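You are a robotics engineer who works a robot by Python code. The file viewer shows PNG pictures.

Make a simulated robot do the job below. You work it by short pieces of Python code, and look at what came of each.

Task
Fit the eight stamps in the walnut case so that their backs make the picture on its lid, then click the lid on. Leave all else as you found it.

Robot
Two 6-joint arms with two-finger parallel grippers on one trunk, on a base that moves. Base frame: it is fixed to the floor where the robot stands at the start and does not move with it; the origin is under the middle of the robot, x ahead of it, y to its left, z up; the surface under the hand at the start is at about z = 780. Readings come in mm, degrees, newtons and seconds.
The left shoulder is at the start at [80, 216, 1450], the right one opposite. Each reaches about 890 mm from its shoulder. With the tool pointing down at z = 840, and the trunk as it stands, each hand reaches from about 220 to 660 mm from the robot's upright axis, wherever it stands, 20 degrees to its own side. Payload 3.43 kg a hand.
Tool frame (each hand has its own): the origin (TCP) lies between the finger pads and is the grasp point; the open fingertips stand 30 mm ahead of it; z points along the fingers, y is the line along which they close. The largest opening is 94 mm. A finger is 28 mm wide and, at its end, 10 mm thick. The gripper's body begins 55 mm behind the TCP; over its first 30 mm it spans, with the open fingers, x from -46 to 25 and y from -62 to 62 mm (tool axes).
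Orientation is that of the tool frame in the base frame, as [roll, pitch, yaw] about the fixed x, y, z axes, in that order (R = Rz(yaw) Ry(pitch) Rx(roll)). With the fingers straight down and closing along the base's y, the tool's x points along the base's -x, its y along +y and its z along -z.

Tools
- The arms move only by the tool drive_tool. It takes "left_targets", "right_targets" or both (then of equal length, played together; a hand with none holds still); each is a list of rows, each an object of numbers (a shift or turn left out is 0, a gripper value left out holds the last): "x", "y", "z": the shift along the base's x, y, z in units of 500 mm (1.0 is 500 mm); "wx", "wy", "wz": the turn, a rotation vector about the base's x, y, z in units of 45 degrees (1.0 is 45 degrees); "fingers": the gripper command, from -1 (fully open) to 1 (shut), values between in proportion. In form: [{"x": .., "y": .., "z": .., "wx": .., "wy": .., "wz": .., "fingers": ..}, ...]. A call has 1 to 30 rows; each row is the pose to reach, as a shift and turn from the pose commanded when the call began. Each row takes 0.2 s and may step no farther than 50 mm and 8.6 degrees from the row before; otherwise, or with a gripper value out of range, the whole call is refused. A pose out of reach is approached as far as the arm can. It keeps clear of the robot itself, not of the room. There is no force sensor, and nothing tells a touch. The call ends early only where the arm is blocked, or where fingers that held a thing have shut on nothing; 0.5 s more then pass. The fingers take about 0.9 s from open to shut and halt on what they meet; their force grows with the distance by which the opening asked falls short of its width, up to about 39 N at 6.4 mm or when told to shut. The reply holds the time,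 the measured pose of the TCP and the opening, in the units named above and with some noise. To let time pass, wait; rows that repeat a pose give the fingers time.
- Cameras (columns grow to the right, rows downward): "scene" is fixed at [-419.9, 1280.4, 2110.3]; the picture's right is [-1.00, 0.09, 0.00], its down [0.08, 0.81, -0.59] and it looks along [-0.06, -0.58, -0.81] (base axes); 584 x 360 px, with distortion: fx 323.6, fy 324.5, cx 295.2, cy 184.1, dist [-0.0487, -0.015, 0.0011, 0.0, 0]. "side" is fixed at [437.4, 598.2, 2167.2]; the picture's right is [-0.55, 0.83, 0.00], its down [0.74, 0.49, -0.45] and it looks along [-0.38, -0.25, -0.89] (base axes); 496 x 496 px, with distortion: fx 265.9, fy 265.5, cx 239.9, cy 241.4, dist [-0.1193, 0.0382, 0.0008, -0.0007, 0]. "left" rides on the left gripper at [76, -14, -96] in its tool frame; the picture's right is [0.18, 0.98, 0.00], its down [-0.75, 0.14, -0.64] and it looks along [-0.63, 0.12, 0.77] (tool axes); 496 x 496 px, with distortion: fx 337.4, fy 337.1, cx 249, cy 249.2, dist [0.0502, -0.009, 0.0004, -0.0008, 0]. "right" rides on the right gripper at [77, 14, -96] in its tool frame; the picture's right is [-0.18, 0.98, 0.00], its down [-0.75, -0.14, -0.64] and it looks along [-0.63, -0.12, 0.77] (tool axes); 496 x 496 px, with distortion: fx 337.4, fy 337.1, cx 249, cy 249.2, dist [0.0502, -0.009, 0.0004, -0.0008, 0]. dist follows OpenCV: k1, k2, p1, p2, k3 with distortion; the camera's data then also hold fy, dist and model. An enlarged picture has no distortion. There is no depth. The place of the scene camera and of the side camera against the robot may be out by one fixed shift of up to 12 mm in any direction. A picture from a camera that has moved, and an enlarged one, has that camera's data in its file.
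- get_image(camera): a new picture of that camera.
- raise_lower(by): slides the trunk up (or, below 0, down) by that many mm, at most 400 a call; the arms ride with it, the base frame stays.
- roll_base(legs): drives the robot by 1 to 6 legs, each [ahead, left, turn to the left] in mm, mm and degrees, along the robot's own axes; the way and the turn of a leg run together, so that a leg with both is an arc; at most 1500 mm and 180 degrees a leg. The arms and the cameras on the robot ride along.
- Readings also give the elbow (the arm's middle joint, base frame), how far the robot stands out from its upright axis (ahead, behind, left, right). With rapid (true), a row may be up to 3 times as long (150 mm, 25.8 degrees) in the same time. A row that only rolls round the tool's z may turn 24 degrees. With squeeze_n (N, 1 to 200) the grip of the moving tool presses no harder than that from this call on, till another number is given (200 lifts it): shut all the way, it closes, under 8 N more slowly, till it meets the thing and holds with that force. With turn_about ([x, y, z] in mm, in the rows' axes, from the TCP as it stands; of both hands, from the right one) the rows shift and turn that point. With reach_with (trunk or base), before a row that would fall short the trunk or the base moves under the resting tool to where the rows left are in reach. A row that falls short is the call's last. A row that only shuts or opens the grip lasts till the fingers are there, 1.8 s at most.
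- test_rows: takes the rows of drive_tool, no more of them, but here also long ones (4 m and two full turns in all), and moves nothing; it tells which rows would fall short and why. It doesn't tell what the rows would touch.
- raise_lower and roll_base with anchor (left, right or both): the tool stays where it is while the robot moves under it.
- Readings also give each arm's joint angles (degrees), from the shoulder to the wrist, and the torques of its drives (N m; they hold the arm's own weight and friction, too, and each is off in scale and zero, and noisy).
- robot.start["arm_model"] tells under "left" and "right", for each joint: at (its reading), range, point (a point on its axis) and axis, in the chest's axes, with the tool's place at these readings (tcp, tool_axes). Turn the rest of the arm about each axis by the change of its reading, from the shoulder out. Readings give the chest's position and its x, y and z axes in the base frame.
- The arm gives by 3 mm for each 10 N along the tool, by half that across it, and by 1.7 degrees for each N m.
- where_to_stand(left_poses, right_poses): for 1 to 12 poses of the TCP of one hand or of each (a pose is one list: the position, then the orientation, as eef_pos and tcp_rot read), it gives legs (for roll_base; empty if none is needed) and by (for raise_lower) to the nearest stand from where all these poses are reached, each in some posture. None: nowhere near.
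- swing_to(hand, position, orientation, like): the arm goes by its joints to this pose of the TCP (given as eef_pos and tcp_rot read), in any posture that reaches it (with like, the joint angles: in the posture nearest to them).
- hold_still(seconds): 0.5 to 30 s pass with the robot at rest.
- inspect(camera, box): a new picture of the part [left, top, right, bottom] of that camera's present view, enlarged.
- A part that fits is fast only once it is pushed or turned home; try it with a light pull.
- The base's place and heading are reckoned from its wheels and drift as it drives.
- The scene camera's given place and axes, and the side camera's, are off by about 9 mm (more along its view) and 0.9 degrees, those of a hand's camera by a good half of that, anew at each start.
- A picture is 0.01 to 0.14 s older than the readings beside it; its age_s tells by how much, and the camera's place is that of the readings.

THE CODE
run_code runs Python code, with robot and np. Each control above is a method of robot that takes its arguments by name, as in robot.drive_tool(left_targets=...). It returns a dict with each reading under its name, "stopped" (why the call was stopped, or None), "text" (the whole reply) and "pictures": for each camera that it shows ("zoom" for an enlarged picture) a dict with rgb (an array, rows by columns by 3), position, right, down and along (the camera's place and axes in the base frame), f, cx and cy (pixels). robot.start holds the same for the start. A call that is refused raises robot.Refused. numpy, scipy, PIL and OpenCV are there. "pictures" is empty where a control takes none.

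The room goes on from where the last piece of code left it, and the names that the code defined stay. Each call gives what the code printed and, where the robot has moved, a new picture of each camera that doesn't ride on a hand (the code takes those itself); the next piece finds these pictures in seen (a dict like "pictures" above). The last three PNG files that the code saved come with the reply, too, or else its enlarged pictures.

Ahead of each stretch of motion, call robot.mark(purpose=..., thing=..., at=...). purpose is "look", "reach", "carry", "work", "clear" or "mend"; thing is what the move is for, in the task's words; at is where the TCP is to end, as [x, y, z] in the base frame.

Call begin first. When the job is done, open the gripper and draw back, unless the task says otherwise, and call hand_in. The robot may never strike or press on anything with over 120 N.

Request:
begin()

```text
The code runs in /workdir/runs/start0.
time: 0.0
left_eef_pos: [291.4, 423.5, 934.8]
left_tcp_rot: [-180.0, -0.1, -180.0]
left_grip_width: 94.0
left_joint angles: [44.7, -8.7, 0.0, 114.9, 0.0, -106.1, -44.8]
left_joint torques: [-0.55, 6.63, -0.75, 6.06, -0.07, -0.05, -0.15]
left_elbow: [69.1, 201.6, 1089.5]
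right_eef_pos: [459.9, 9.6, 921.2]
right_tcp_rot: [-180.0, 0.0, -180.0]
right_grip_width: 93.9
right_joint angles: [-30.5, 13.8, 0.0, 86.2, 0.0, -100.0, 30.5]
right_joint torques: [0.23, 12.87, -1.5, 7.21, 0.06, 0.05, -0.15]
right_elbow: [183.1, -153.3, 1107.6]
trunk travel left (down, up): [-782.0, 58.0]
robot x, y, heading: [1.4, 0.0, -0.1]
stands out: [513.0, 332.0, 487.0, 311.0]
chest position: [-0.4, 1.2, 1450.9]
chest axes: [[1.0, 0.0, -0.0002], [0.0, 1.0, -0.0001], [0.0002, 0.0001, 1.0]]
at 0 s; pictures: scene, side
```

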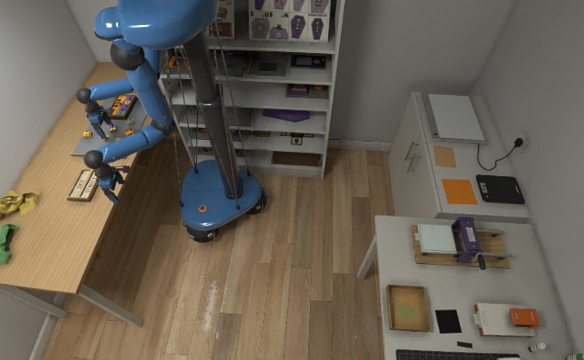

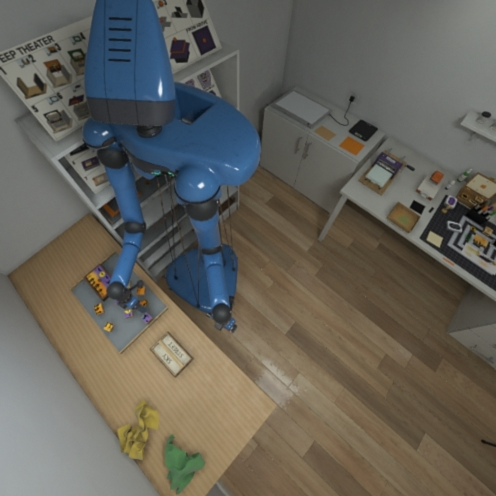

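```python
from PIL import Image
import json
def sv(p,name,scale=1):
    im=Image.fromarray(p['rgb'])
    if scale!=1: im=im.resize((int(im.width*scale),int(im.height*scale)),Image.LANCZOS)
    im.save(name)
print(robot.start.keys())
print(robot.start['arm_model'])
r=robot.inspect(camera='side',box=[60,245,205,390]); zs=r['pictures']['zoom']; sv(zs,'a.png')
print({k:v for k,v in zs.items() if k!='rgb'}, zs['rgb'].shape)
r=robot.inspect(camera='scene',box=[50,80,170,210]); zc=r['pictures']['zoom']; sv(zc,'b.png')
r=robot.get_image(camera='right'); pr=r['pictures']['right']; sv(pr,'c.png',2)
print({k:v for k,v in pr.items() if k!='rgb'})
print(r['text'])
```

```text
dict_keys(['stopped', 'text', 'time', 'left_eef_pos', 'left_tcp_rot', 'left_grip_width', 'left_joint angles', 'left_joint torques', 'left_elbow', 'right_eef_pos', 'right_tcp_rot', 'right_grip_width', 'right_joint angles', 'right_joint torques', 'right_elbow', 'trunk travel left (down, up)', 'robot x, y, heading', 'stands out', 'chest position', 'chest axes', 'pictures', 'arm_model'])
{'left': {'at': [44.74, -8.74, 0.0, 114.86, -0.03, -106.09, -44.75], 'range': [[-107.0, 107.0], [-66.0, 124.0], [0.0, 0.0], [2.0, 147.0], [-164.0, 164.0], [-115.0, 115.0], [-172.0, 172.0]], 'point': [[79.8, 215.5, 102.1], [79.8, 215.5, 0.2], [68.1, 203.9, -107.2], [66.7, 202.5, -363.6], [143.3, 278.5, -370.9], [290.7, 424.5, -311.0], [290.7, 424.5, -381.0]], 'axis': [[-0.0002, -0.0001, 1.0], [0.7038, -0.7104, 0.0001], [0.0, 0.0, 0.0], [0.7038, -0.7104, 0.0001], [-0.6824, -0.6762, -0.2778], [0.704, -0.7102, -0.0005], [-0.0001, -0.0008, 1.0]], 'slides': [False, False, False, False, False, False, False], 'tcp': [290.7, 424.6, -516.0], 'tool_axes': [[-1.0, 0.0001, -0.0001], [0.0001, 1.0, 0.0008], [0.0001, 0.0008, -1.0]]}, 'right': {'at':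 [-30.54, 13.8, 0.0, 86.25, 0.0, -100.05, 30.54], 'range': [[-107.0, 107.0], [-66.0, 124.0], [0.0, 0.0], [2.0, 147.0], [-164.0, 164.0], [-115.0, 115.0], [-172.0, 172.0]], 'point': [[79.8, -215.7, 102.1], [79.8, -215.7, 0.2], [102.1, -202.5, -105.4], [185.3, -153.5, -342.9], [277.0, -99.4, -361.6], [460.1, 8.7, -323.9], [460.1, 8.7, -393.9]], 'axis': [[0.0002, 0.0001, -1.0], [0.5081, -0.8613, 0.0], [0.0, 0.0, 0.0], [0.5081, -0.8613, 0.0], [0.848, 0.5003, 0.1747], [0.5081, -0.8613, 0.0001], [0.0002, 0.0001, -1.0]], 'slides': [False, False, False, False, False, False, False], 'tcp': [460.2, 8.7, -528.9], 'tool_axes': [[-1.0, 0.0, -0.0002], [0.0, 1.0, 0.0001], [0.0002, 0.0001, -1.0]]}}
{'position': array([ 437.4,  598.2, 2167.2]), 'right': array([-0.5537,  0.8327,  0.    ]), 'down': array([ 0.7427,  0.4939, -0.4521]), 'along': array([-0.3765, -0.2504, -0.8919]), 'f': 828.5, 'cx': 604.8, 'cy': -7.8, 'age_s': 0.016} (496, 496, 3)
{'position': array([ 384.6,   25. , 1017.7]), 'right': array([ 1.826e-01,  9.832e-01, -4.000e-04]), 'down': array([ 0.7527, -0.1395,  0.6433]), 'along': array([ 0.6325, -0.1178, -0.7656]), 'f': 337.4, 'cx': 249.0, 'cy': 249.2, 'fy': 337.1, 'dist': array([ 0.0502, -0.009 ,  0.0004, -0.0008,  0.    ]), 'model': 'radial', 'age_s': 0.042}
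taken
at 0 s; pictures: a.png, b.png, c.png
```

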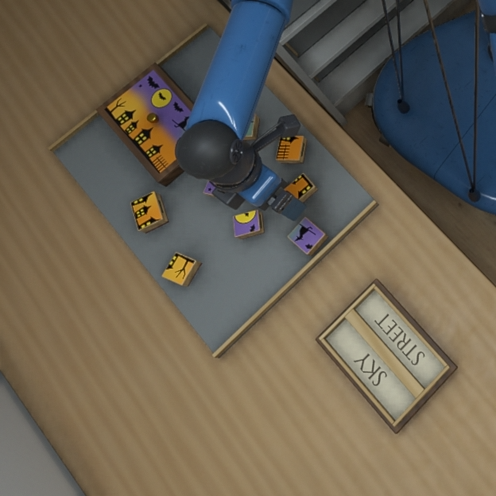

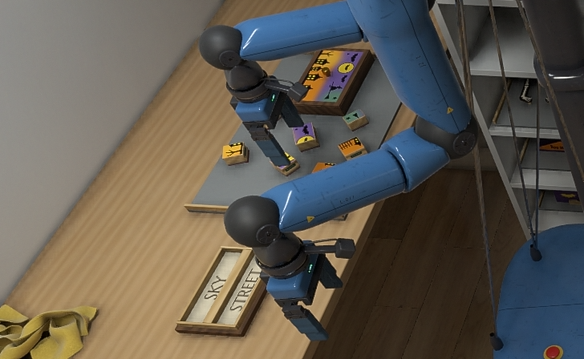

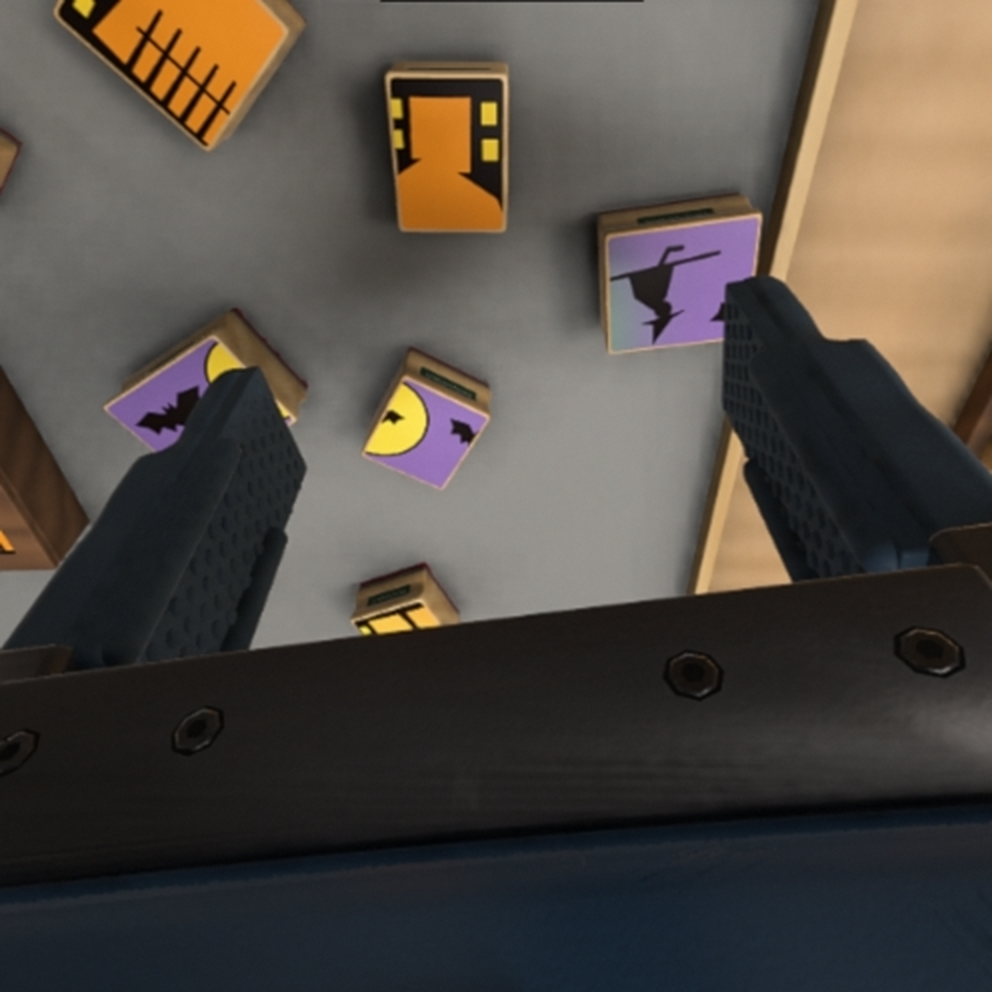

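```python
def insp(cam,box,name=None,scale=2):
    r=robot.inspect(camera=cam,box=box); p=r['pictures']['zoom']
    if name: sv(p,name,scale)
    return p
z_lid=insp('side',[82,255,132,305],'a.png')
z_case=insp('side',[147,324,202,379],'b.png')
z_st=insp('side',[90,270,170,350],'c.png')
for p in (z_lid,z_case,z_st): print({k:v for k,v in p.items() if k!='rgb'})
```

```text
{'position': array([ 437.4,  598.2, 2167.2]), 'right': array([-0.5537,  0.8327,  0.    ]), 'down': array([ 0.7427,  0.4939, -0.4521]), 'along': array([-0.3765, -0.2504, -0.8919]), 'f': 2390.7, 'cx': 1484.6, 'cy': -113.2, 'age_s': 0.016}
{'position': array([ 437.4,  598.2, 2167.2]), 'right': array([-0.5537,  0.8327,  0.    ]), 'down': array([ 0.7427,  0.4939, -0.4521]), 'along': array([-0.3765, -0.2504, -0.8919]), 'f': 2197.5, 'cx': 806.7, 'cy': -692.7, 'age_s': 0.016}
{'position': array([ 437.4,  598.2, 2167.2]), 'right': array([-0.5537,  0.8327,  0.    ]), 'down': array([ 0.7427,  0.4939, -0.4521]), 'along': array([-0.3765, -0.2504, -0.8919]), 'f': 1509.5, 'cx': 896.4, 'cy': -159.3, 'age_s': 0.016}
at 0 s; pictures: a.png, b.png, c.png
```

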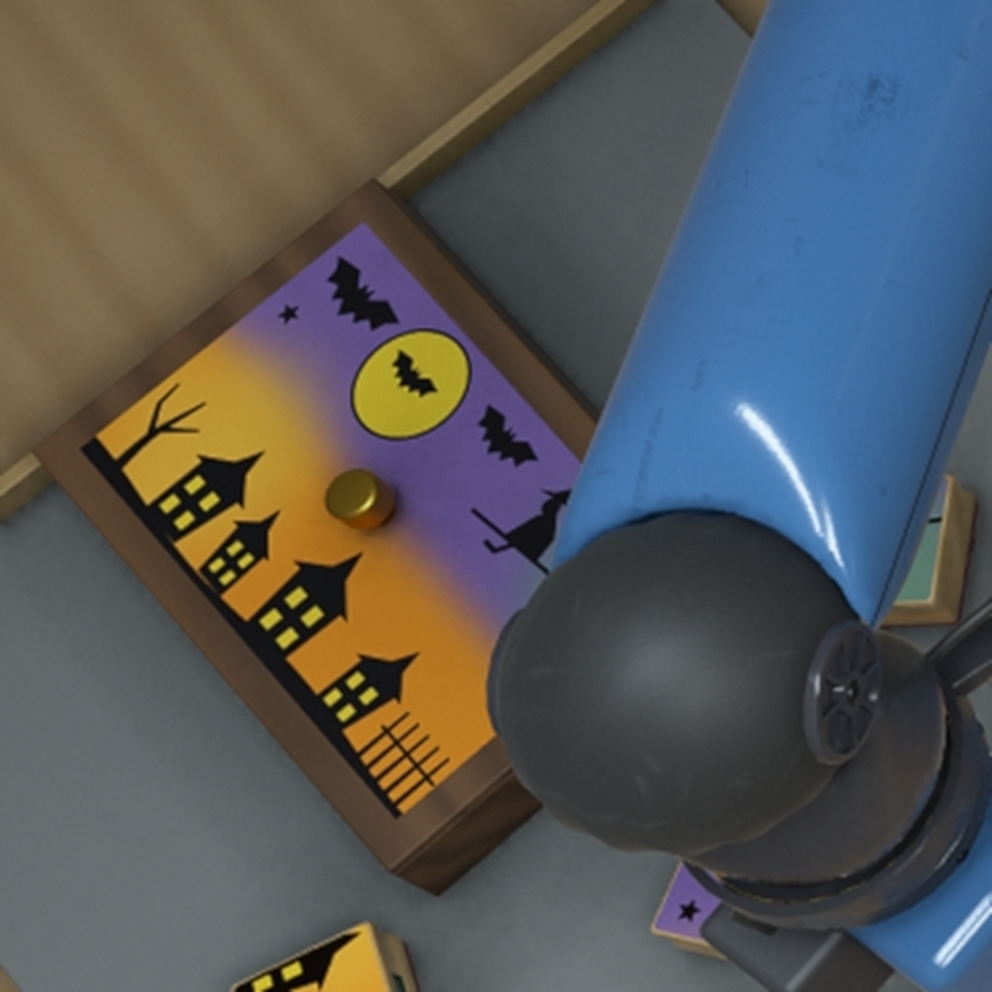

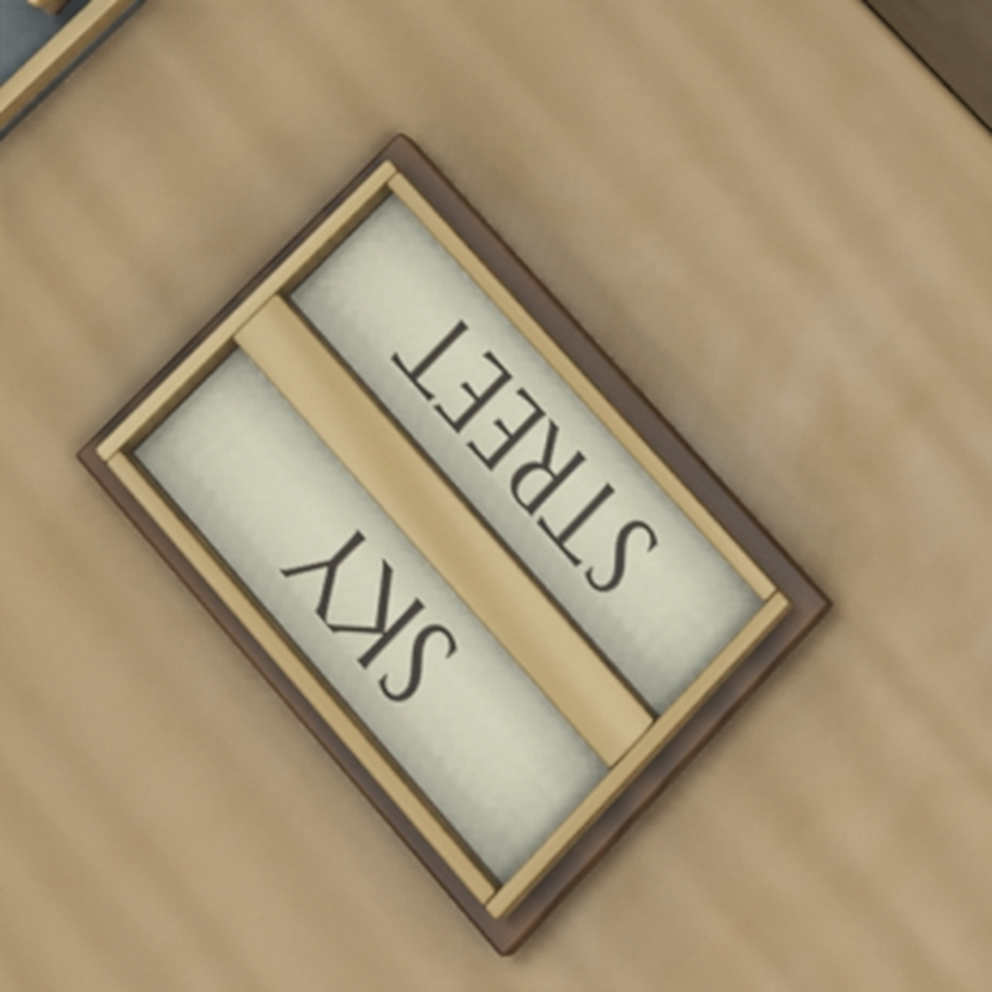

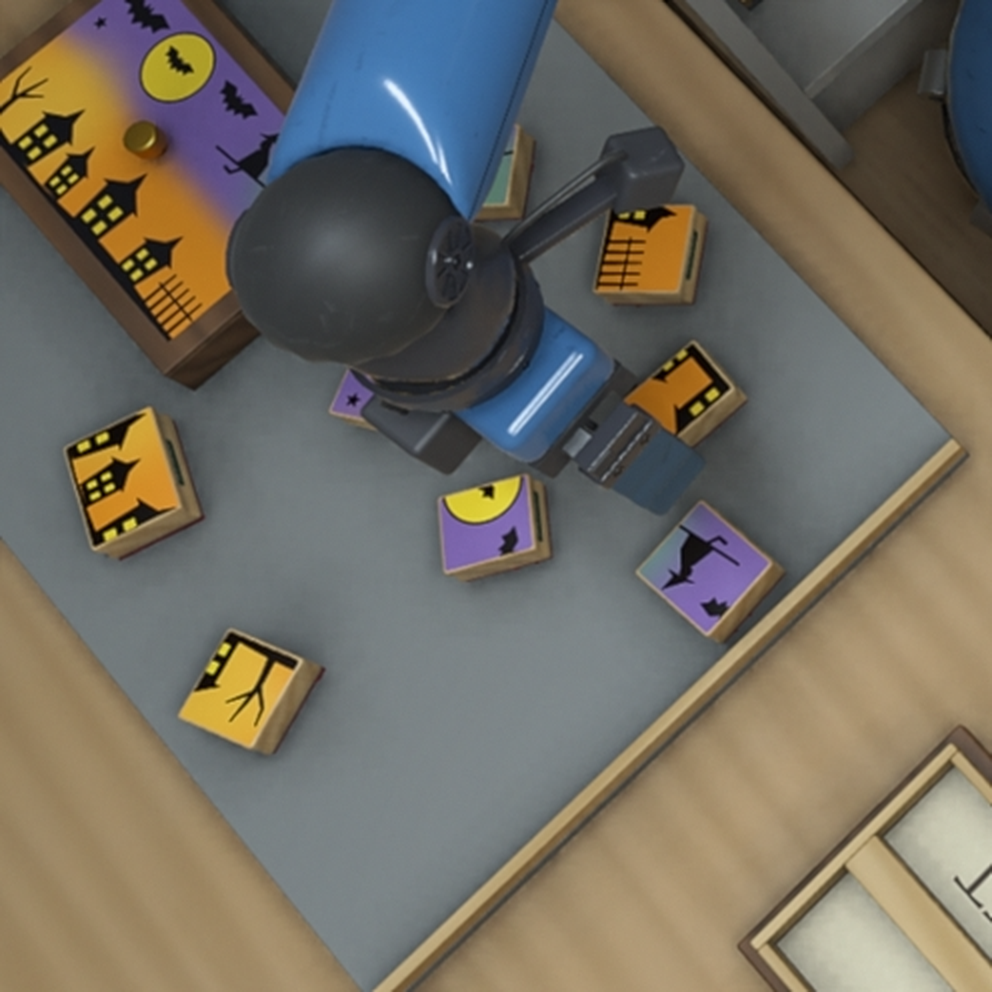

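```python
r=robot.get_image(camera='left'); pl=r['pictures']['left']; sv(pl,'a.png',2)
print({k:v for k,v in pl.items() if k!='rgb'})
c_lid=insp('scene',[95,88,155,125],'b.png')
c_case=insp('scene',[50,163,118,205],'c.png')
for p in (c_lid,c_case): print({k:v for k,v in p.items() if k!='rgb'})
```

```text
{'position': array([ 213.4,  409.1, 1029.6]), 'right': array([-0.185 ,  0.9827,  0.0014]), 'down': array([0.7534, 0.1409, 0.6423]), 'along': array([ 0.631 ,  0.1198, -0.7665]), 'f': 337.4, 'cx': 249.0, 'cy': 249.2, 'fy': 337.1, 'dist': array([ 0.0502, -0.009 ,  0.0004, -0.0008,  0.    ]), 'model': 'radial', 'age_s': 0.029}
{'position': array([-419.9, 1280.4, 2110.3]), 'right': array([-0.9956,  0.094 ,  0.    ]), 'down': array([ 0.0762,  0.8072, -0.5853]), 'along': array([-0.055 , -0.5827, -0.8108]), 'f': 2944.7, 'cx': 1875.4, 'cy': 901.0, 'age_s': 0.026}
{'position': array([-419.9, 1280.4, 2110.3]), 'right': array([-0.9956,  0.094 ,  0.    ]), 'down': array([ 0.0762,  0.8072, -0.5853]), 'along': array([-0.055 , -0.5827, -0.8108]), 'f': 2545.5, 'cx': 2001.1, 'cy': 182.2, 'age_s': 0.026}
at 0 s; pictures: a.png, b.png, c.png
```

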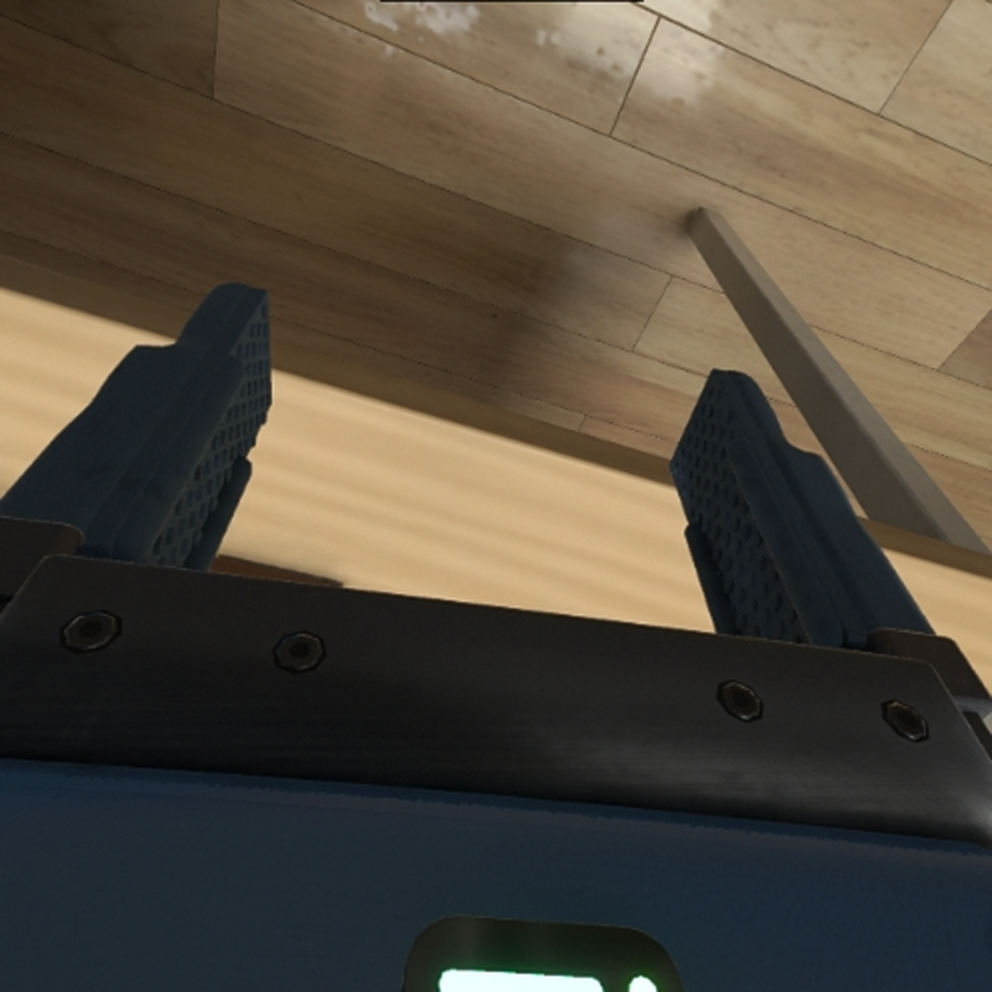

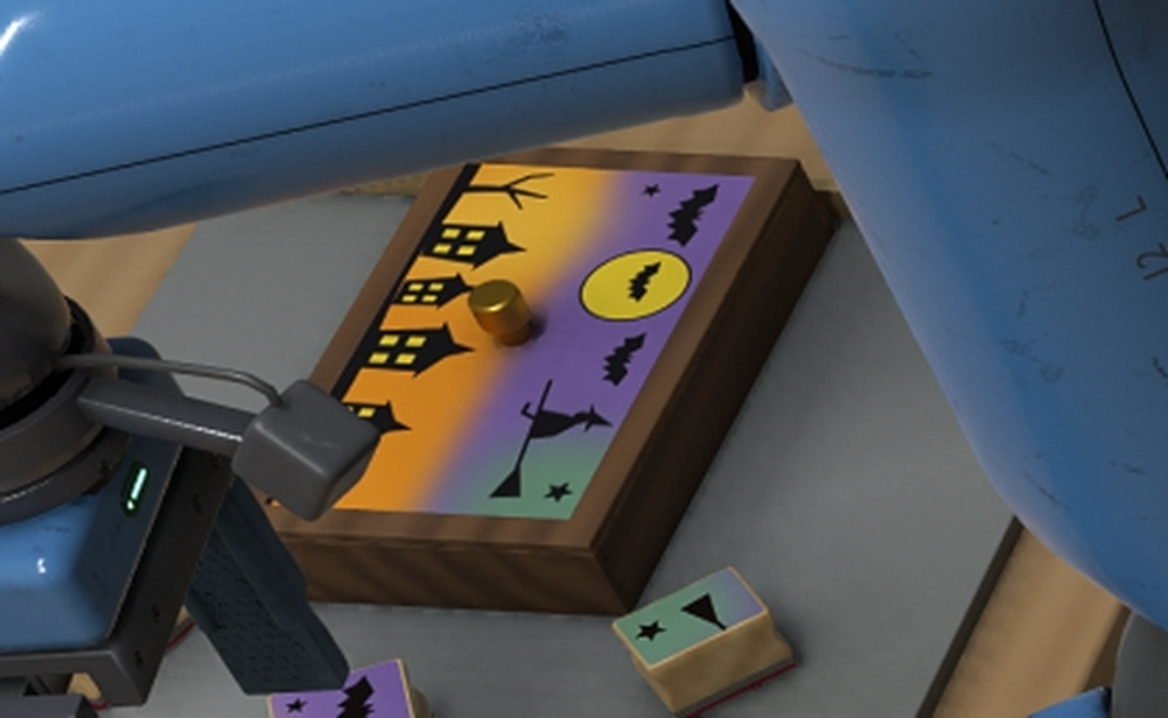

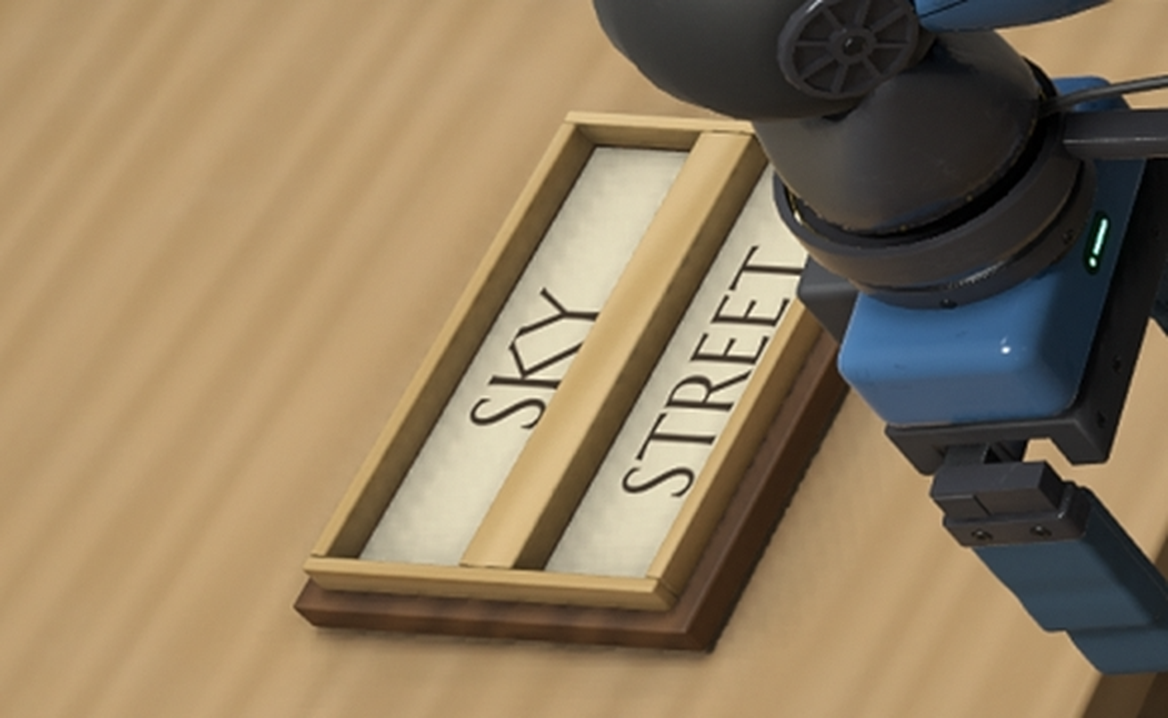

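```python
import cv2
from scipy.spatial.transform import Rotation as Rot
from scipy.optimize import least_squares
def ray(p,u,v):
    if 'dist' in p and p.get('dist') is not None:
        K=np.array([[p['f'],0,p['cx']],[0,p.get('fy',p['f']),p['cy']],[0,0,1]])
        xy=cv2.undistortPoints(np.array([[[u,v]]],float),K,np.array(p['dist'],float))[0,0]
    else: xy=((u-p['cx'])/p['f'],(v-p['cy'])/p['f'])
    d=xy[0]*np.array(p['right'])+xy[1]*np.array(p['down'])+np.array(p['along'])
    return np.array(p['position'],float),d/np.linalg.norm(d)
def onz(p,u,v,z,s=1):
    o,d=ray(p,(u+.5)/s-.5,(v+.5)/s-.5); return o+d*(z-o[2])/d[2]
def tri(obs,s=2):
    A=np.zeros((3,3));b=np.zeros(3);rs=[]
    for p,u,v in obs:
        o,d=ray(p,(u+.5)/s-.5,(v+.5)/s-.5);M=np.eye(3)-np.outer(d,d);A+=M;b+=M@o;rs.append((o,M))
    X=np.linalg.solve(A,b)
    return X.round(1),[round(float(np.linalg.norm(M@(X-o))),1) for o,M in rs]
def proj(p,X):
    X=np.atleast_2d(X)-np.array(p['position'])
    M=np.linalg.inv(np.array([p['right'],p['down'],p['along']]).T)
    c=X@M.T; x=c[:,0]/c[:,2]; y=c[:,1]/c[:,2]
    if 'dist' in p and p.get('dist') is not None:
        k1,k2,p1,p2,k3=p['dist']; r2=x*x+y*y; k=1+k1*r2+k2*r2*r2+k3*r2**3
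        x,y=x*k+2*p1*x*y+p2*(r2+2*x*x), y*k+p1*(r2+2*y*y)+2*p2*x*y
    return np.stack([p['f']*x+p['cx'],p.get('fy',p['f'])*y+p['cy']],1)
np.set_printoptions(suppress=True,precision=2,linewidth=150)
print('case rim far-left',tri([(z_case,494,918),(c_case,305,569)]))
print('case rim near-left',tri([(z_case,788,601),(c_case,657,592)]))
print('case rim far-right',tri([(z_case,97,451),(c_case,570,113)]))
print('walnut far-left',tri([(z_case,504,955),(c_case,294,607)]))
print('walnut near-left',tri([(z_case,822,604),(c_case,692,633)]))
print('floor far-right',tri([(z_case,134,452),(c_case,596,147)]))
print('lid knob',tri([(z_lid,352,494),(c_lid,494,298)]))
print('lid pic TL',tri([(z_lid,363,223),(c_lid,755,177)]))
print('lid TL',tri([(z_lid,375,179),(c_lid,798,159)]))
h1=insp('right',[160,10,290,140],'a.png')
h2=insp('right',[280,75,400,195],'b.png')
h3=insp('right',[40,130,260,350],'c.png')
```

```text
case rim far-left (array([610. , 348.6, 839.7]), [12.9, 12.9])
case rim near-left (array([505.6, 364.7, 835.8]), [13.3, 13.3])
case rim far-right (array([581.5, 180.1, 841.7]), [14.5, 14.5])
walnut far-left (array([616.8, 354.9, 829.8]), [12.7, 12.7])
walnut near-left (array([501.6, 370.5, 821.1]), [13.6, 13.6])
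floor far-right (array([577.2, 185.9, 831.2]), [14.3, 14.3])
lid knob (array([ 478.2, -272.9,  871. ]), [18.8, 18.8])
lid pic TL (array([ 418.7, -345.8,  854.1]), [19.6, 19.6])
lid TL (array([ 406.9, -354.1,  853.5]), [19.9, 19.9])
at 0 s; pictures: a.png, b.png, c.png
```

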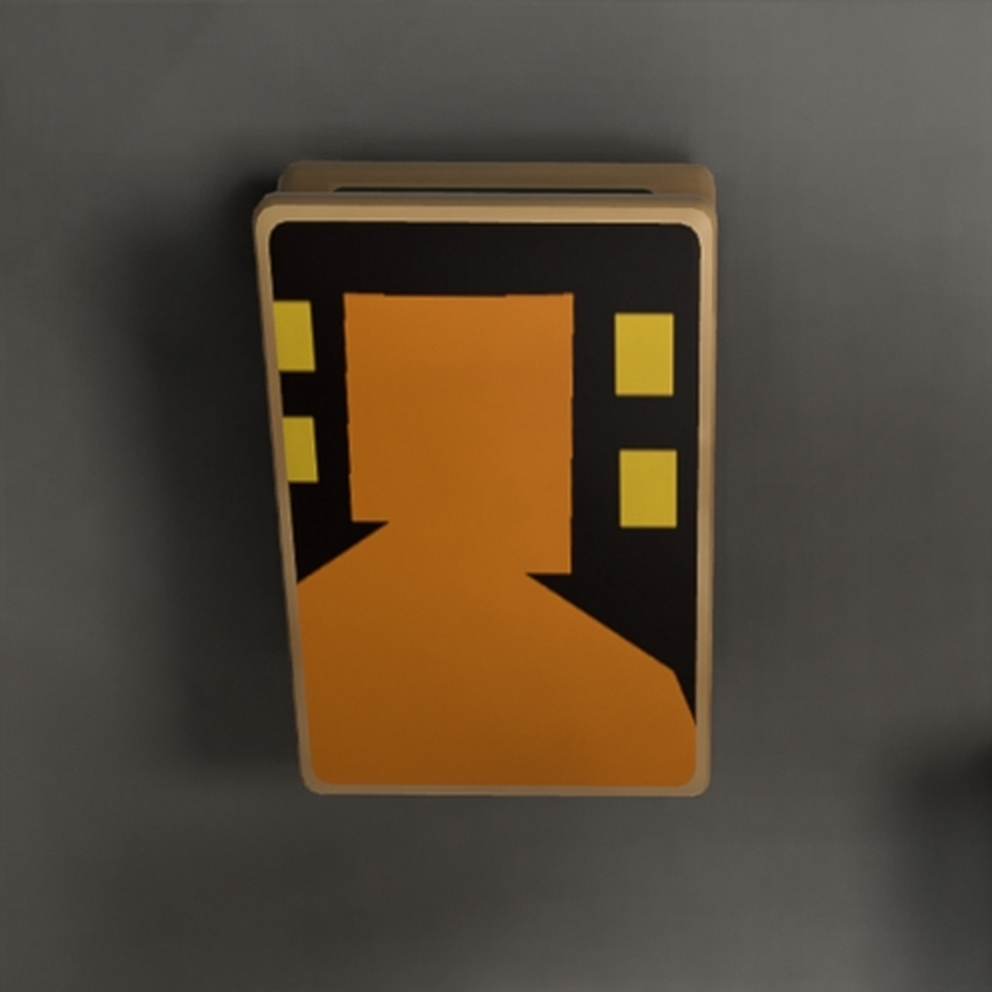

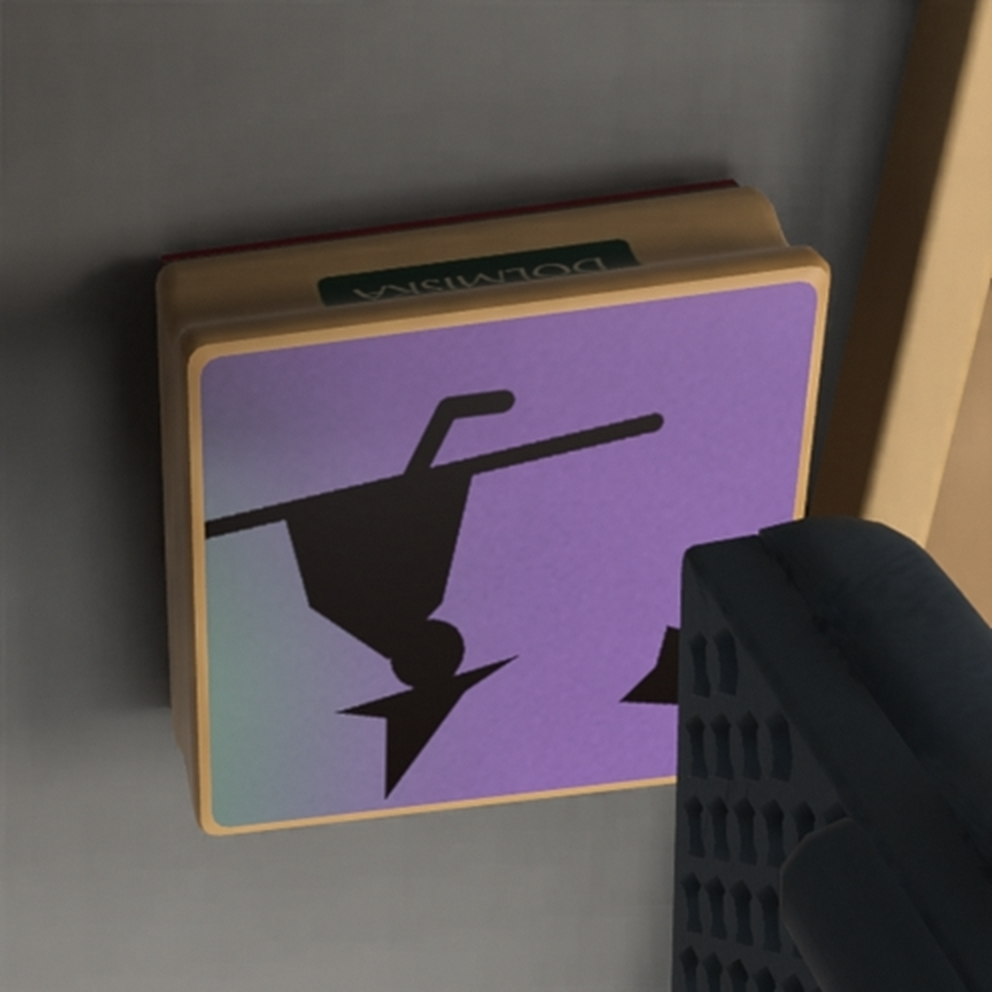

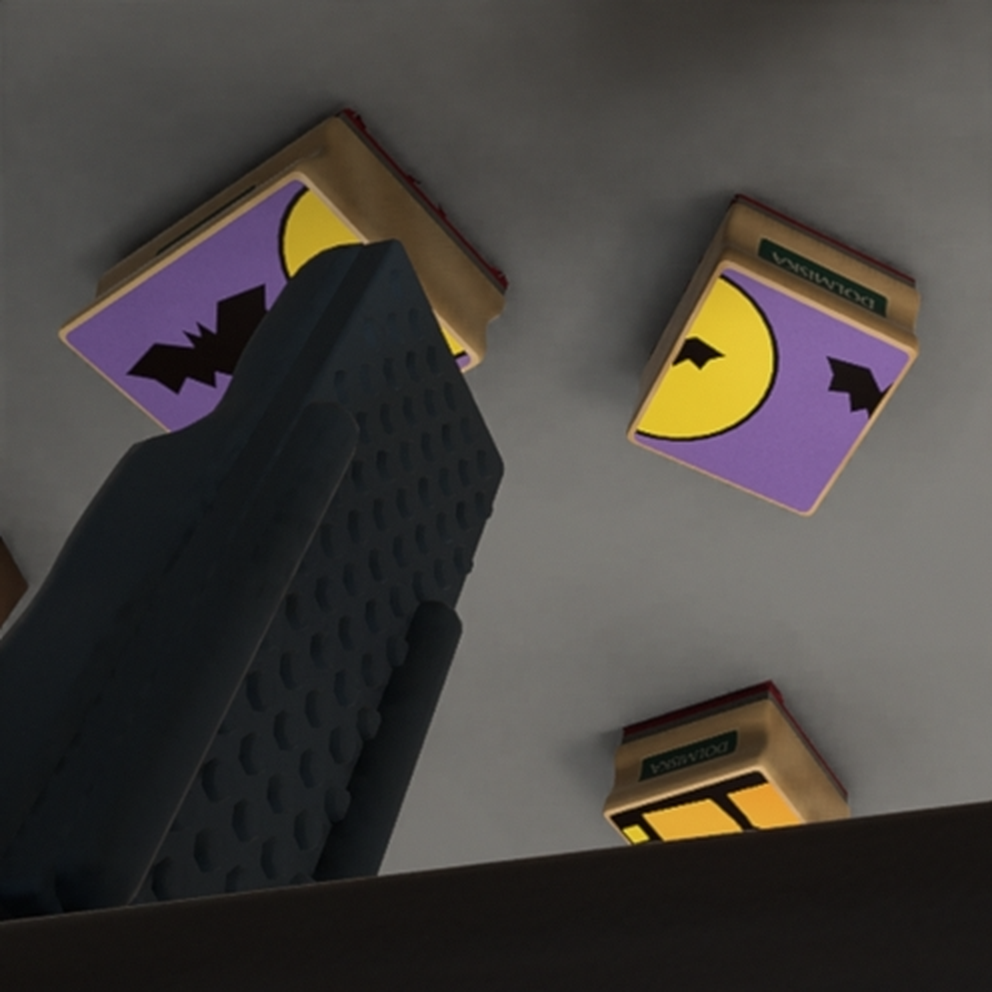

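```python
import pickle, time
LOG=[]
def insp(cam,box,name=None,scale=2):
    r=robot.inspect(camera=cam,box=[float(b) for b in box]); p=dict(r['pictures']['zoom'])
    p['cam']=cam; p['tcp']=np.array(r['right_eef_pos']) if 'right_eef_pos' in r else None
    p['rot']=np.array(r['right_tcp_rot']) if 'right_tcp_rot' in r else None
    if name: sv(p,name,scale)
    return p
for i in range(6):
    r=robot.get_image(camera='right'); p=r['pictures']['right']
    print([ (k,r[k]) for k in r if k not in('pictures','text')][:12], p['position'],p['along'])
s_a=insp('scene',[85,118,145,155],'a.png')
s_b=insp('scene',[70,108,130,145],'b.png')
s_c=insp('side',[115,283,160,328],'c.png')
```

```text
[('stopped', None), ('taken', '')] [ 384.6   25.  1017.7] [ 0.63 -0.12 -0.77]
[('stopped', None), ('taken', '')] [ 384.6   25.  1017.7] [ 0.63 -0.12 -0.77]
[('stopped', None), ('taken', '')] [ 384.6   25.  1017.7] [ 0.63 -0.12 -0.77]
[('stopped', None), ('taken', '')] [ 384.6   25.  1017.7] [ 0.63 -0.12 -0.77]
[('stopped', None), ('taken', '')] [ 384.6   25.  1017.7] [ 0.63 -0.12 -0.77]
[('stopped', None), ('taken', '')] [ 384.6   25.  1017.7] [ 0.63 -0.12 -0.77]
at 0 s; pictures: a.png, b.png, c.png
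```

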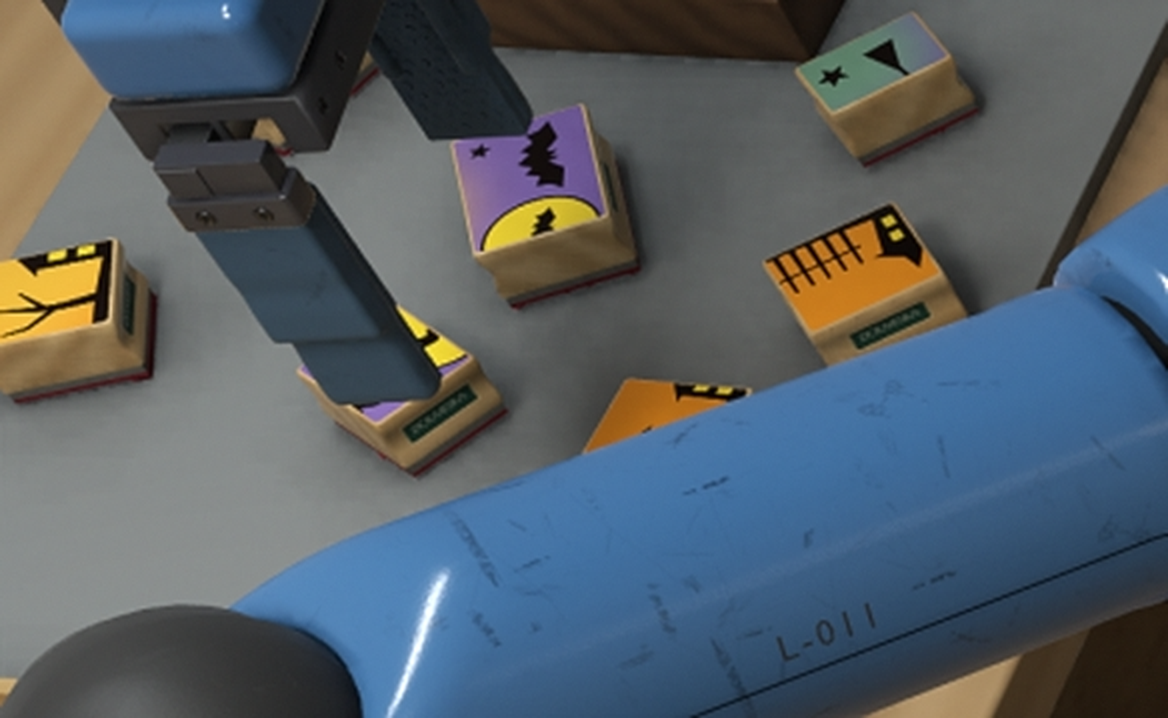

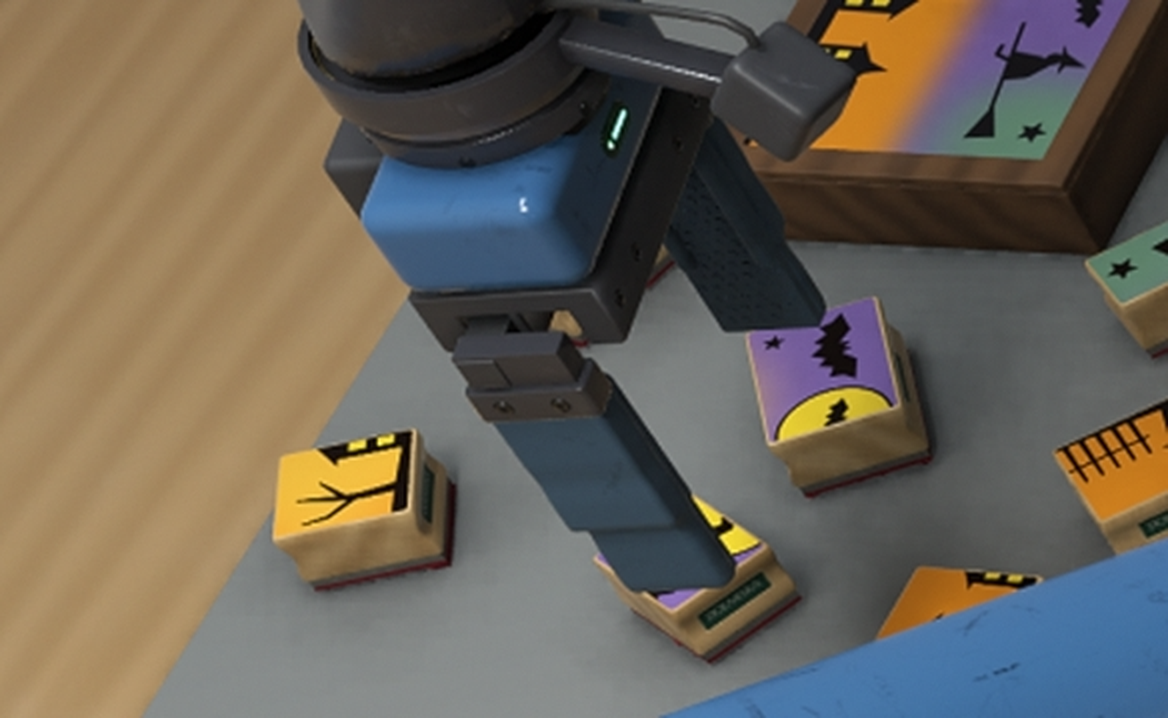

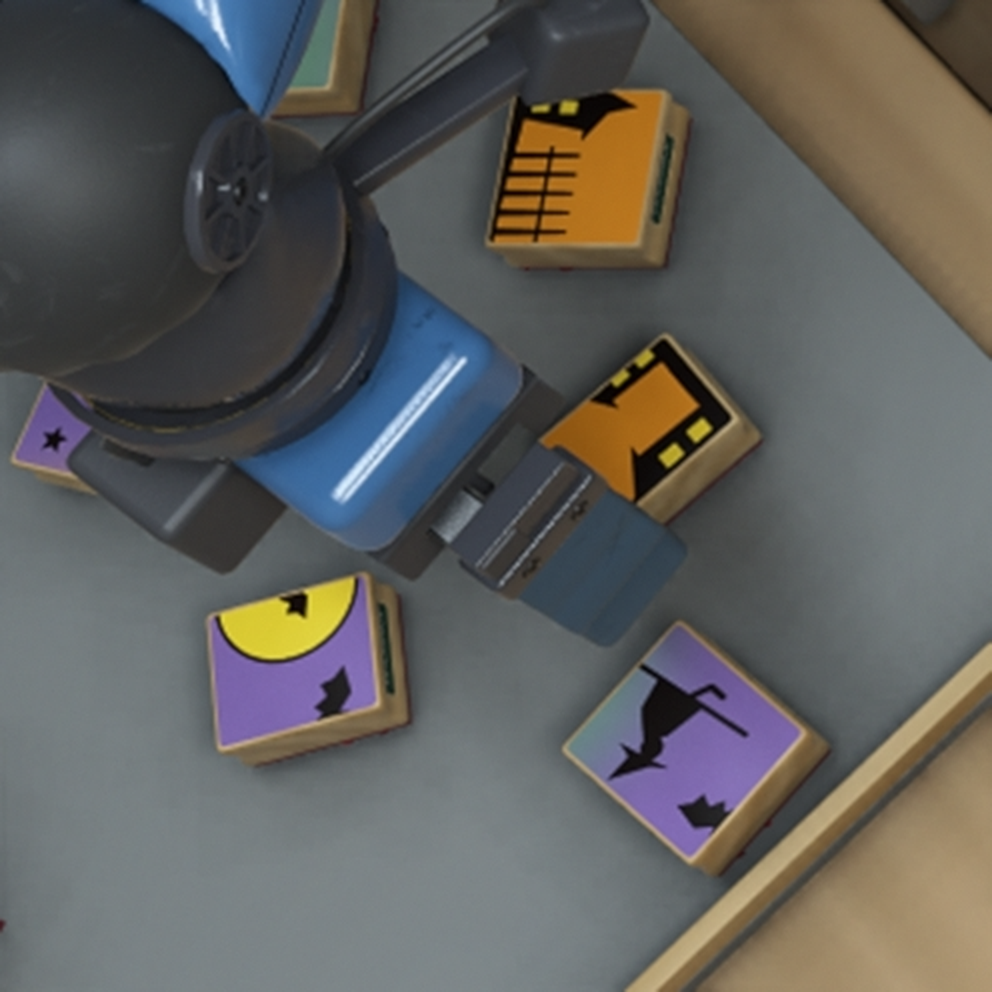

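```python
def camM(p):
    M=np.array([p['right'],p['down'],p['along']],float).T
    U,_,Vt=np.linalg.svd(M); return U@Vt
def corr(p,e):
    q=dict(p); M=camM(p)
    q['position']=np.array(p['position'])+M@e[:3]
    M2=M@Rot.from_rotvec(np.radians(e[3:6])).as_matrix()
    q['right'],q['down'],q['along']=M2.T
    return q
for p in (z_lid,z_case,z_st,s_c,zs): p['cam']='side'
for p in (c_lid,c_case,zc): p['cam']='scene'
for p in (h1,h2,h3,pr): p['cam']='right'
F={
'w_hat':[(h2,386,798),(s_c,609,778)],'w_broom':[(h2,661,421),(s_c,748,735)],'w_foot':[(h2,513,399),(s_c,723,698)],
't3a':[(h1,344,293),(s_c,664,358)],'t3b':[(h1,573,293),(s_c,700,405)],'t3c':[(h1,526,573),(s_c,634,451)],'t3d':[(h1,389,521),(s_c,590,402),(s_a,673,383)],
'm1':[(h3,721,259),(s_c,367,573),(s_a,474,357)],'m2':[(h3,918,347),(s_c,381,707)],'m3':[(h3,810,517),(s_c,218,752)],'m4':[(h3,626,437),(s_c,208,615)],'m5':[(h3,832,357),(s_c,345,666)],
'b1':[(h3,58,335),(s_a,583,103)],'b2':[(h3,301,170),(s_a,607,217)],'b3':[(h3,128,373),(s_a,549,121)],'b4':[(h3,265,284),(s_a,565,183)],
'bstar':[(s_c,54,439),(s_a,480,151)],
'f1':[(pr,208,151),(s_c,487,243),(s_a,764,262)],'f2':[(pr,290,30),(s_c,642,247),(s_a,808,335)],
'tr1':[(z_st,231,629),(s_b,416,429),(h3,604,810)],'tr2':[(z_st,305,658),(s_b,412,510),(h3,766,766)],'tr3':[(z_st,252,747),(s_b,273,543)],'tr4':[(z_st,179,713),(s_b,279,457)],
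'R1':[(h3,347,109),(s_a,640,268)],'R2':[(h3,508,277),(s_a,516,308)],
'Cfl':[(z_case,494,915),(c_case,305,569)],'Cnl':[(z_case,786,601),(c_case,657,592)],'Cfr':[(z_case,97,451),(c_case,570,113)],
'Wfl':[(z_case,504,953),(c_case,294,607)],'Wnl':[(z_case,822,602),(c_case,692,633)],'Ffr':[(z_case,134,452),(c_case,596,147)],
'Knob':[(z_lid,352,494),(c_lid,494,298)],'LpTL':[(z_lid,363,223),(c_lid,755,177)],'LTL':[(z_lid,375,179),(c_lid,798,159)],'Lstar':[(z_lid,289,314),(c_lid,652,190)],'Lbroom':[(z_lid,472,509),(c_lid,549,380)],'Lroof':[(z_lid,419,653),(c_lid,411,426)],
'G1':[(s_c,648,597),(s_b,680,588)],
}
tops=[k for k in F if k[0].islower()]
names=list(F); X0=np.array([tri(F[k])[0] for k in names])
def res(x):
    E={'right':x[:6],'side':x[6:12],'scene':x[12:18]}; zt=x[18]; X=x[19:].reshape(-1,3); r=[]
    r+=list(x[:3]/3)+list(x[3:6]/.3)+list(x[6:9]/9)+list(x[9:12]/.6)+list(x[12:15]/9)+list(x[15:18]/.6)
    for k,P in zip(names,X):
        for p,u,v in F[k]:
            uv=proj(corr(p,E[p['cam']]),P)[0]; r+=list((uv*2+.5-np.array([u,v]))/2)
        if k in tops: r.append((P[2]-zt)/.3)
    D=dict(zip(names,X))
    r+=list((D['G1']-np.array([459.9,9.6+55,891.2]))/1.5)
    r+=[(D['Cfl'][2]-D['Cnl'][2])/.5,(D['Cfl'][2]-D['Cfr'][2])/.5,(D['LpTL'][2]-D['Lroof'][2])/.3,(D['LpTL'][2]-D['Lbroom'][2])/.3]
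    return np.array(r)
sol=least_squares(res,np.r_[np.zeros(18),810,X0.ravel()])
x=sol.x; print(x[:18].reshape(3,6),x[18],np.sqrt(np.mean(sol.fun**2)))
E={'right':x[:6],'side':x[6:12],'scene':x[12:18]}
for k,P in zip(names,x[19:].reshape(-1,3)): print(k,P)
```

```text
[[-2.14  2.78  0.34  0.23  0.12  0.23]
 [ 2.18 -5.29 -4.31  0.14  0.26 -0.1 ]
 [ 2.85 14.36 10.07 -0.58 -0.14 -0.25]] 813.7309827218567 1.17148079167752
w_hat [498.92  54.39 813.75]
w_broom [472.3   75.43 813.65]
w_foot [468.69  64.76 813.69]
t3a [415.8   -5.77 813.74]
t3b [418.8    9.8  813.67]
t3c [435.9    2.69 813.51]
t3d [430.63  -6.91 814.59]
m1 [494.89 -29.92 813.56]
m2 [516.26  -3.74 813.55]
m3 [546.48 -28.81 813.69]
m4 [524.09 -54.71 813.7 ]
m5 [514.8  -17.6  813.81]
b1 [ 488.26 -136.28  813.71]
b2 [469.19 -86.18 813.66]
b3 [ 496.85 -129.17  813.71]
b4 [ 485.67 -100.25  813.75]
bstar [ 514.27 -117.7   813.73]
f1 [417.97 -62.87 813.61]
f2 [397.02 -30.08 813.69]
tr1 [614.41 -88.84 813.64]
tr2 [606.17 -52.7  813.92]
tr3 [644.29 -43.86 813.68]
tr4 [652.53 -80.38 813.77]
R1 [470.34 -87.14 789.88]
R2 [503.76 -72.93 790.14]
Cfl [613.2  354.84 803.95]
Cnl [506.07 372.39 803.72]
Cfr [585.37 182.69 804.12]
Wfl [620.04 361.48 794.14]
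Wnl [501.58 378.44 788.78]
Ffr [580.55 189.2  794.78]
Knob [ 480.65 -276.27  836.09]
LpTL [ 419.81 -348.14  821.18]
LTL [ 407.87 -356.69  820.4 ]
Lstar [ 452.44 -345.04  820.45]
Lbroom [ 464.91 -253.25  821.19]
Lroof [ 503.61 -234.01  821.21]
G1 [459.58  65.06 891.11]
at 0 s; pictures: none, as the robot has not moved
```

```python
sc=corr(robot.start['pictures']['scene'],E['scene']); sd=corr(robot.start['pictures']['side'],E['side'])
print('leg foot',onz(pl,700,210,0,2),onz(sc,141,324,0))
for uv in [(184,222),(200,229),(260,195),(185,178),(210,161)]: print('base',onz(sc,*uv,200))
print('desk corner',onz(sd,277,405,778),onz(sd,88,214,778))
def pose(x,y,z,psi): return [x,y,z,180,0,((180+psi+180)%360)-180]
P=[pose(590,335,835,-99.5),pose(568,200,835,-99.5),pose(535,345,835,-99.5),pose(600,-165,832,55),pose(630,-66,832,-77),pose(392,-58,832,32),pose(385,-150,832,-60),pose(480,-276,852,80)]
print(robot.where_to_stand(right_poses=P)['text'])
```

```text
leg foot [468.54 756.53   0.  ] [488.34 778.93   0.  ]
base [222.74 194.52 200.  ]
base [111.56 256.03 200.  ]
base [-288.35   24.51  200.  ]
base [ 254.87 -172.34  200.  ]
base [  81.7  -316.71  200.  ]
desk corner [452.11 825.94 778.  ] [ 215.46 -714.9   778.  ]
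legs: [[150.0, 375.0, 0.0]]
by: -100.0
at 0 s; pictures: scene, side
```

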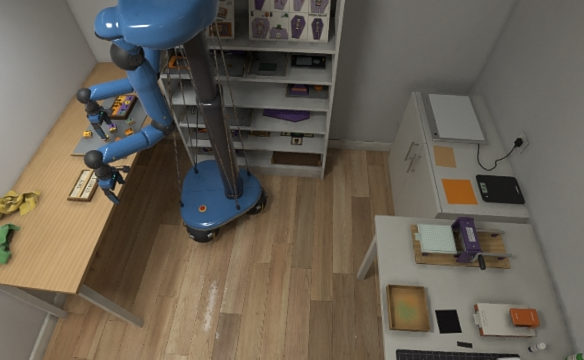

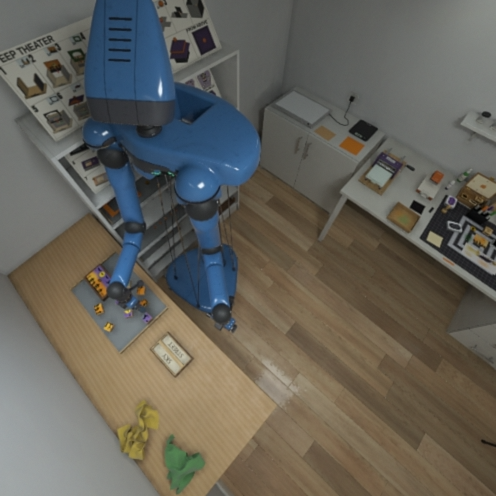

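```python
p0=np.array([459.9,9.6,921.2])
def tst(x,y,z,psi,b):
    d=(np.array([x-b[0],y-b[1],z])-p0)/500
    return robot.test_rows(right_targets=[dict(x=d[0],y=d[1],z=d[2],wz=psi/45)])['text']
for b in [(90,310)]:
  for q in [(590,335,830,-99.5),(568,200,830,-99.5),(535,345,830,-99.5),(600,-165,828,55),(630,-66,828,-77),(392,-58,828,32),(392,-58,900,32),(425,0,900,-100),(385,-150,828,-60),(480,-276,850,80),(495,-104,828,111)]:
    print(q,tst(*q,b))
```

```text
(590, 335, 830, -99.5) every row is in reach
(568, 200, 830, -99.5) every row is in reach
(535, 345, 830, -99.5) every row is in reach
(600, -165, 828, 55) every row is in reach
(630, -66, 828, -77) every row is in reach
(392, -58, 828, 32) every row is in reach
(392, -58, 900, 32) every row is in reach
(425, 0, 900, -100) every row is in reach
(385, -150, 828, -60) every row is in reach
(480, -276, 850, 80) every row is in reach
(495, -104, 828, 111) every row is in reach
at 0 s; pictures: scene, side
```

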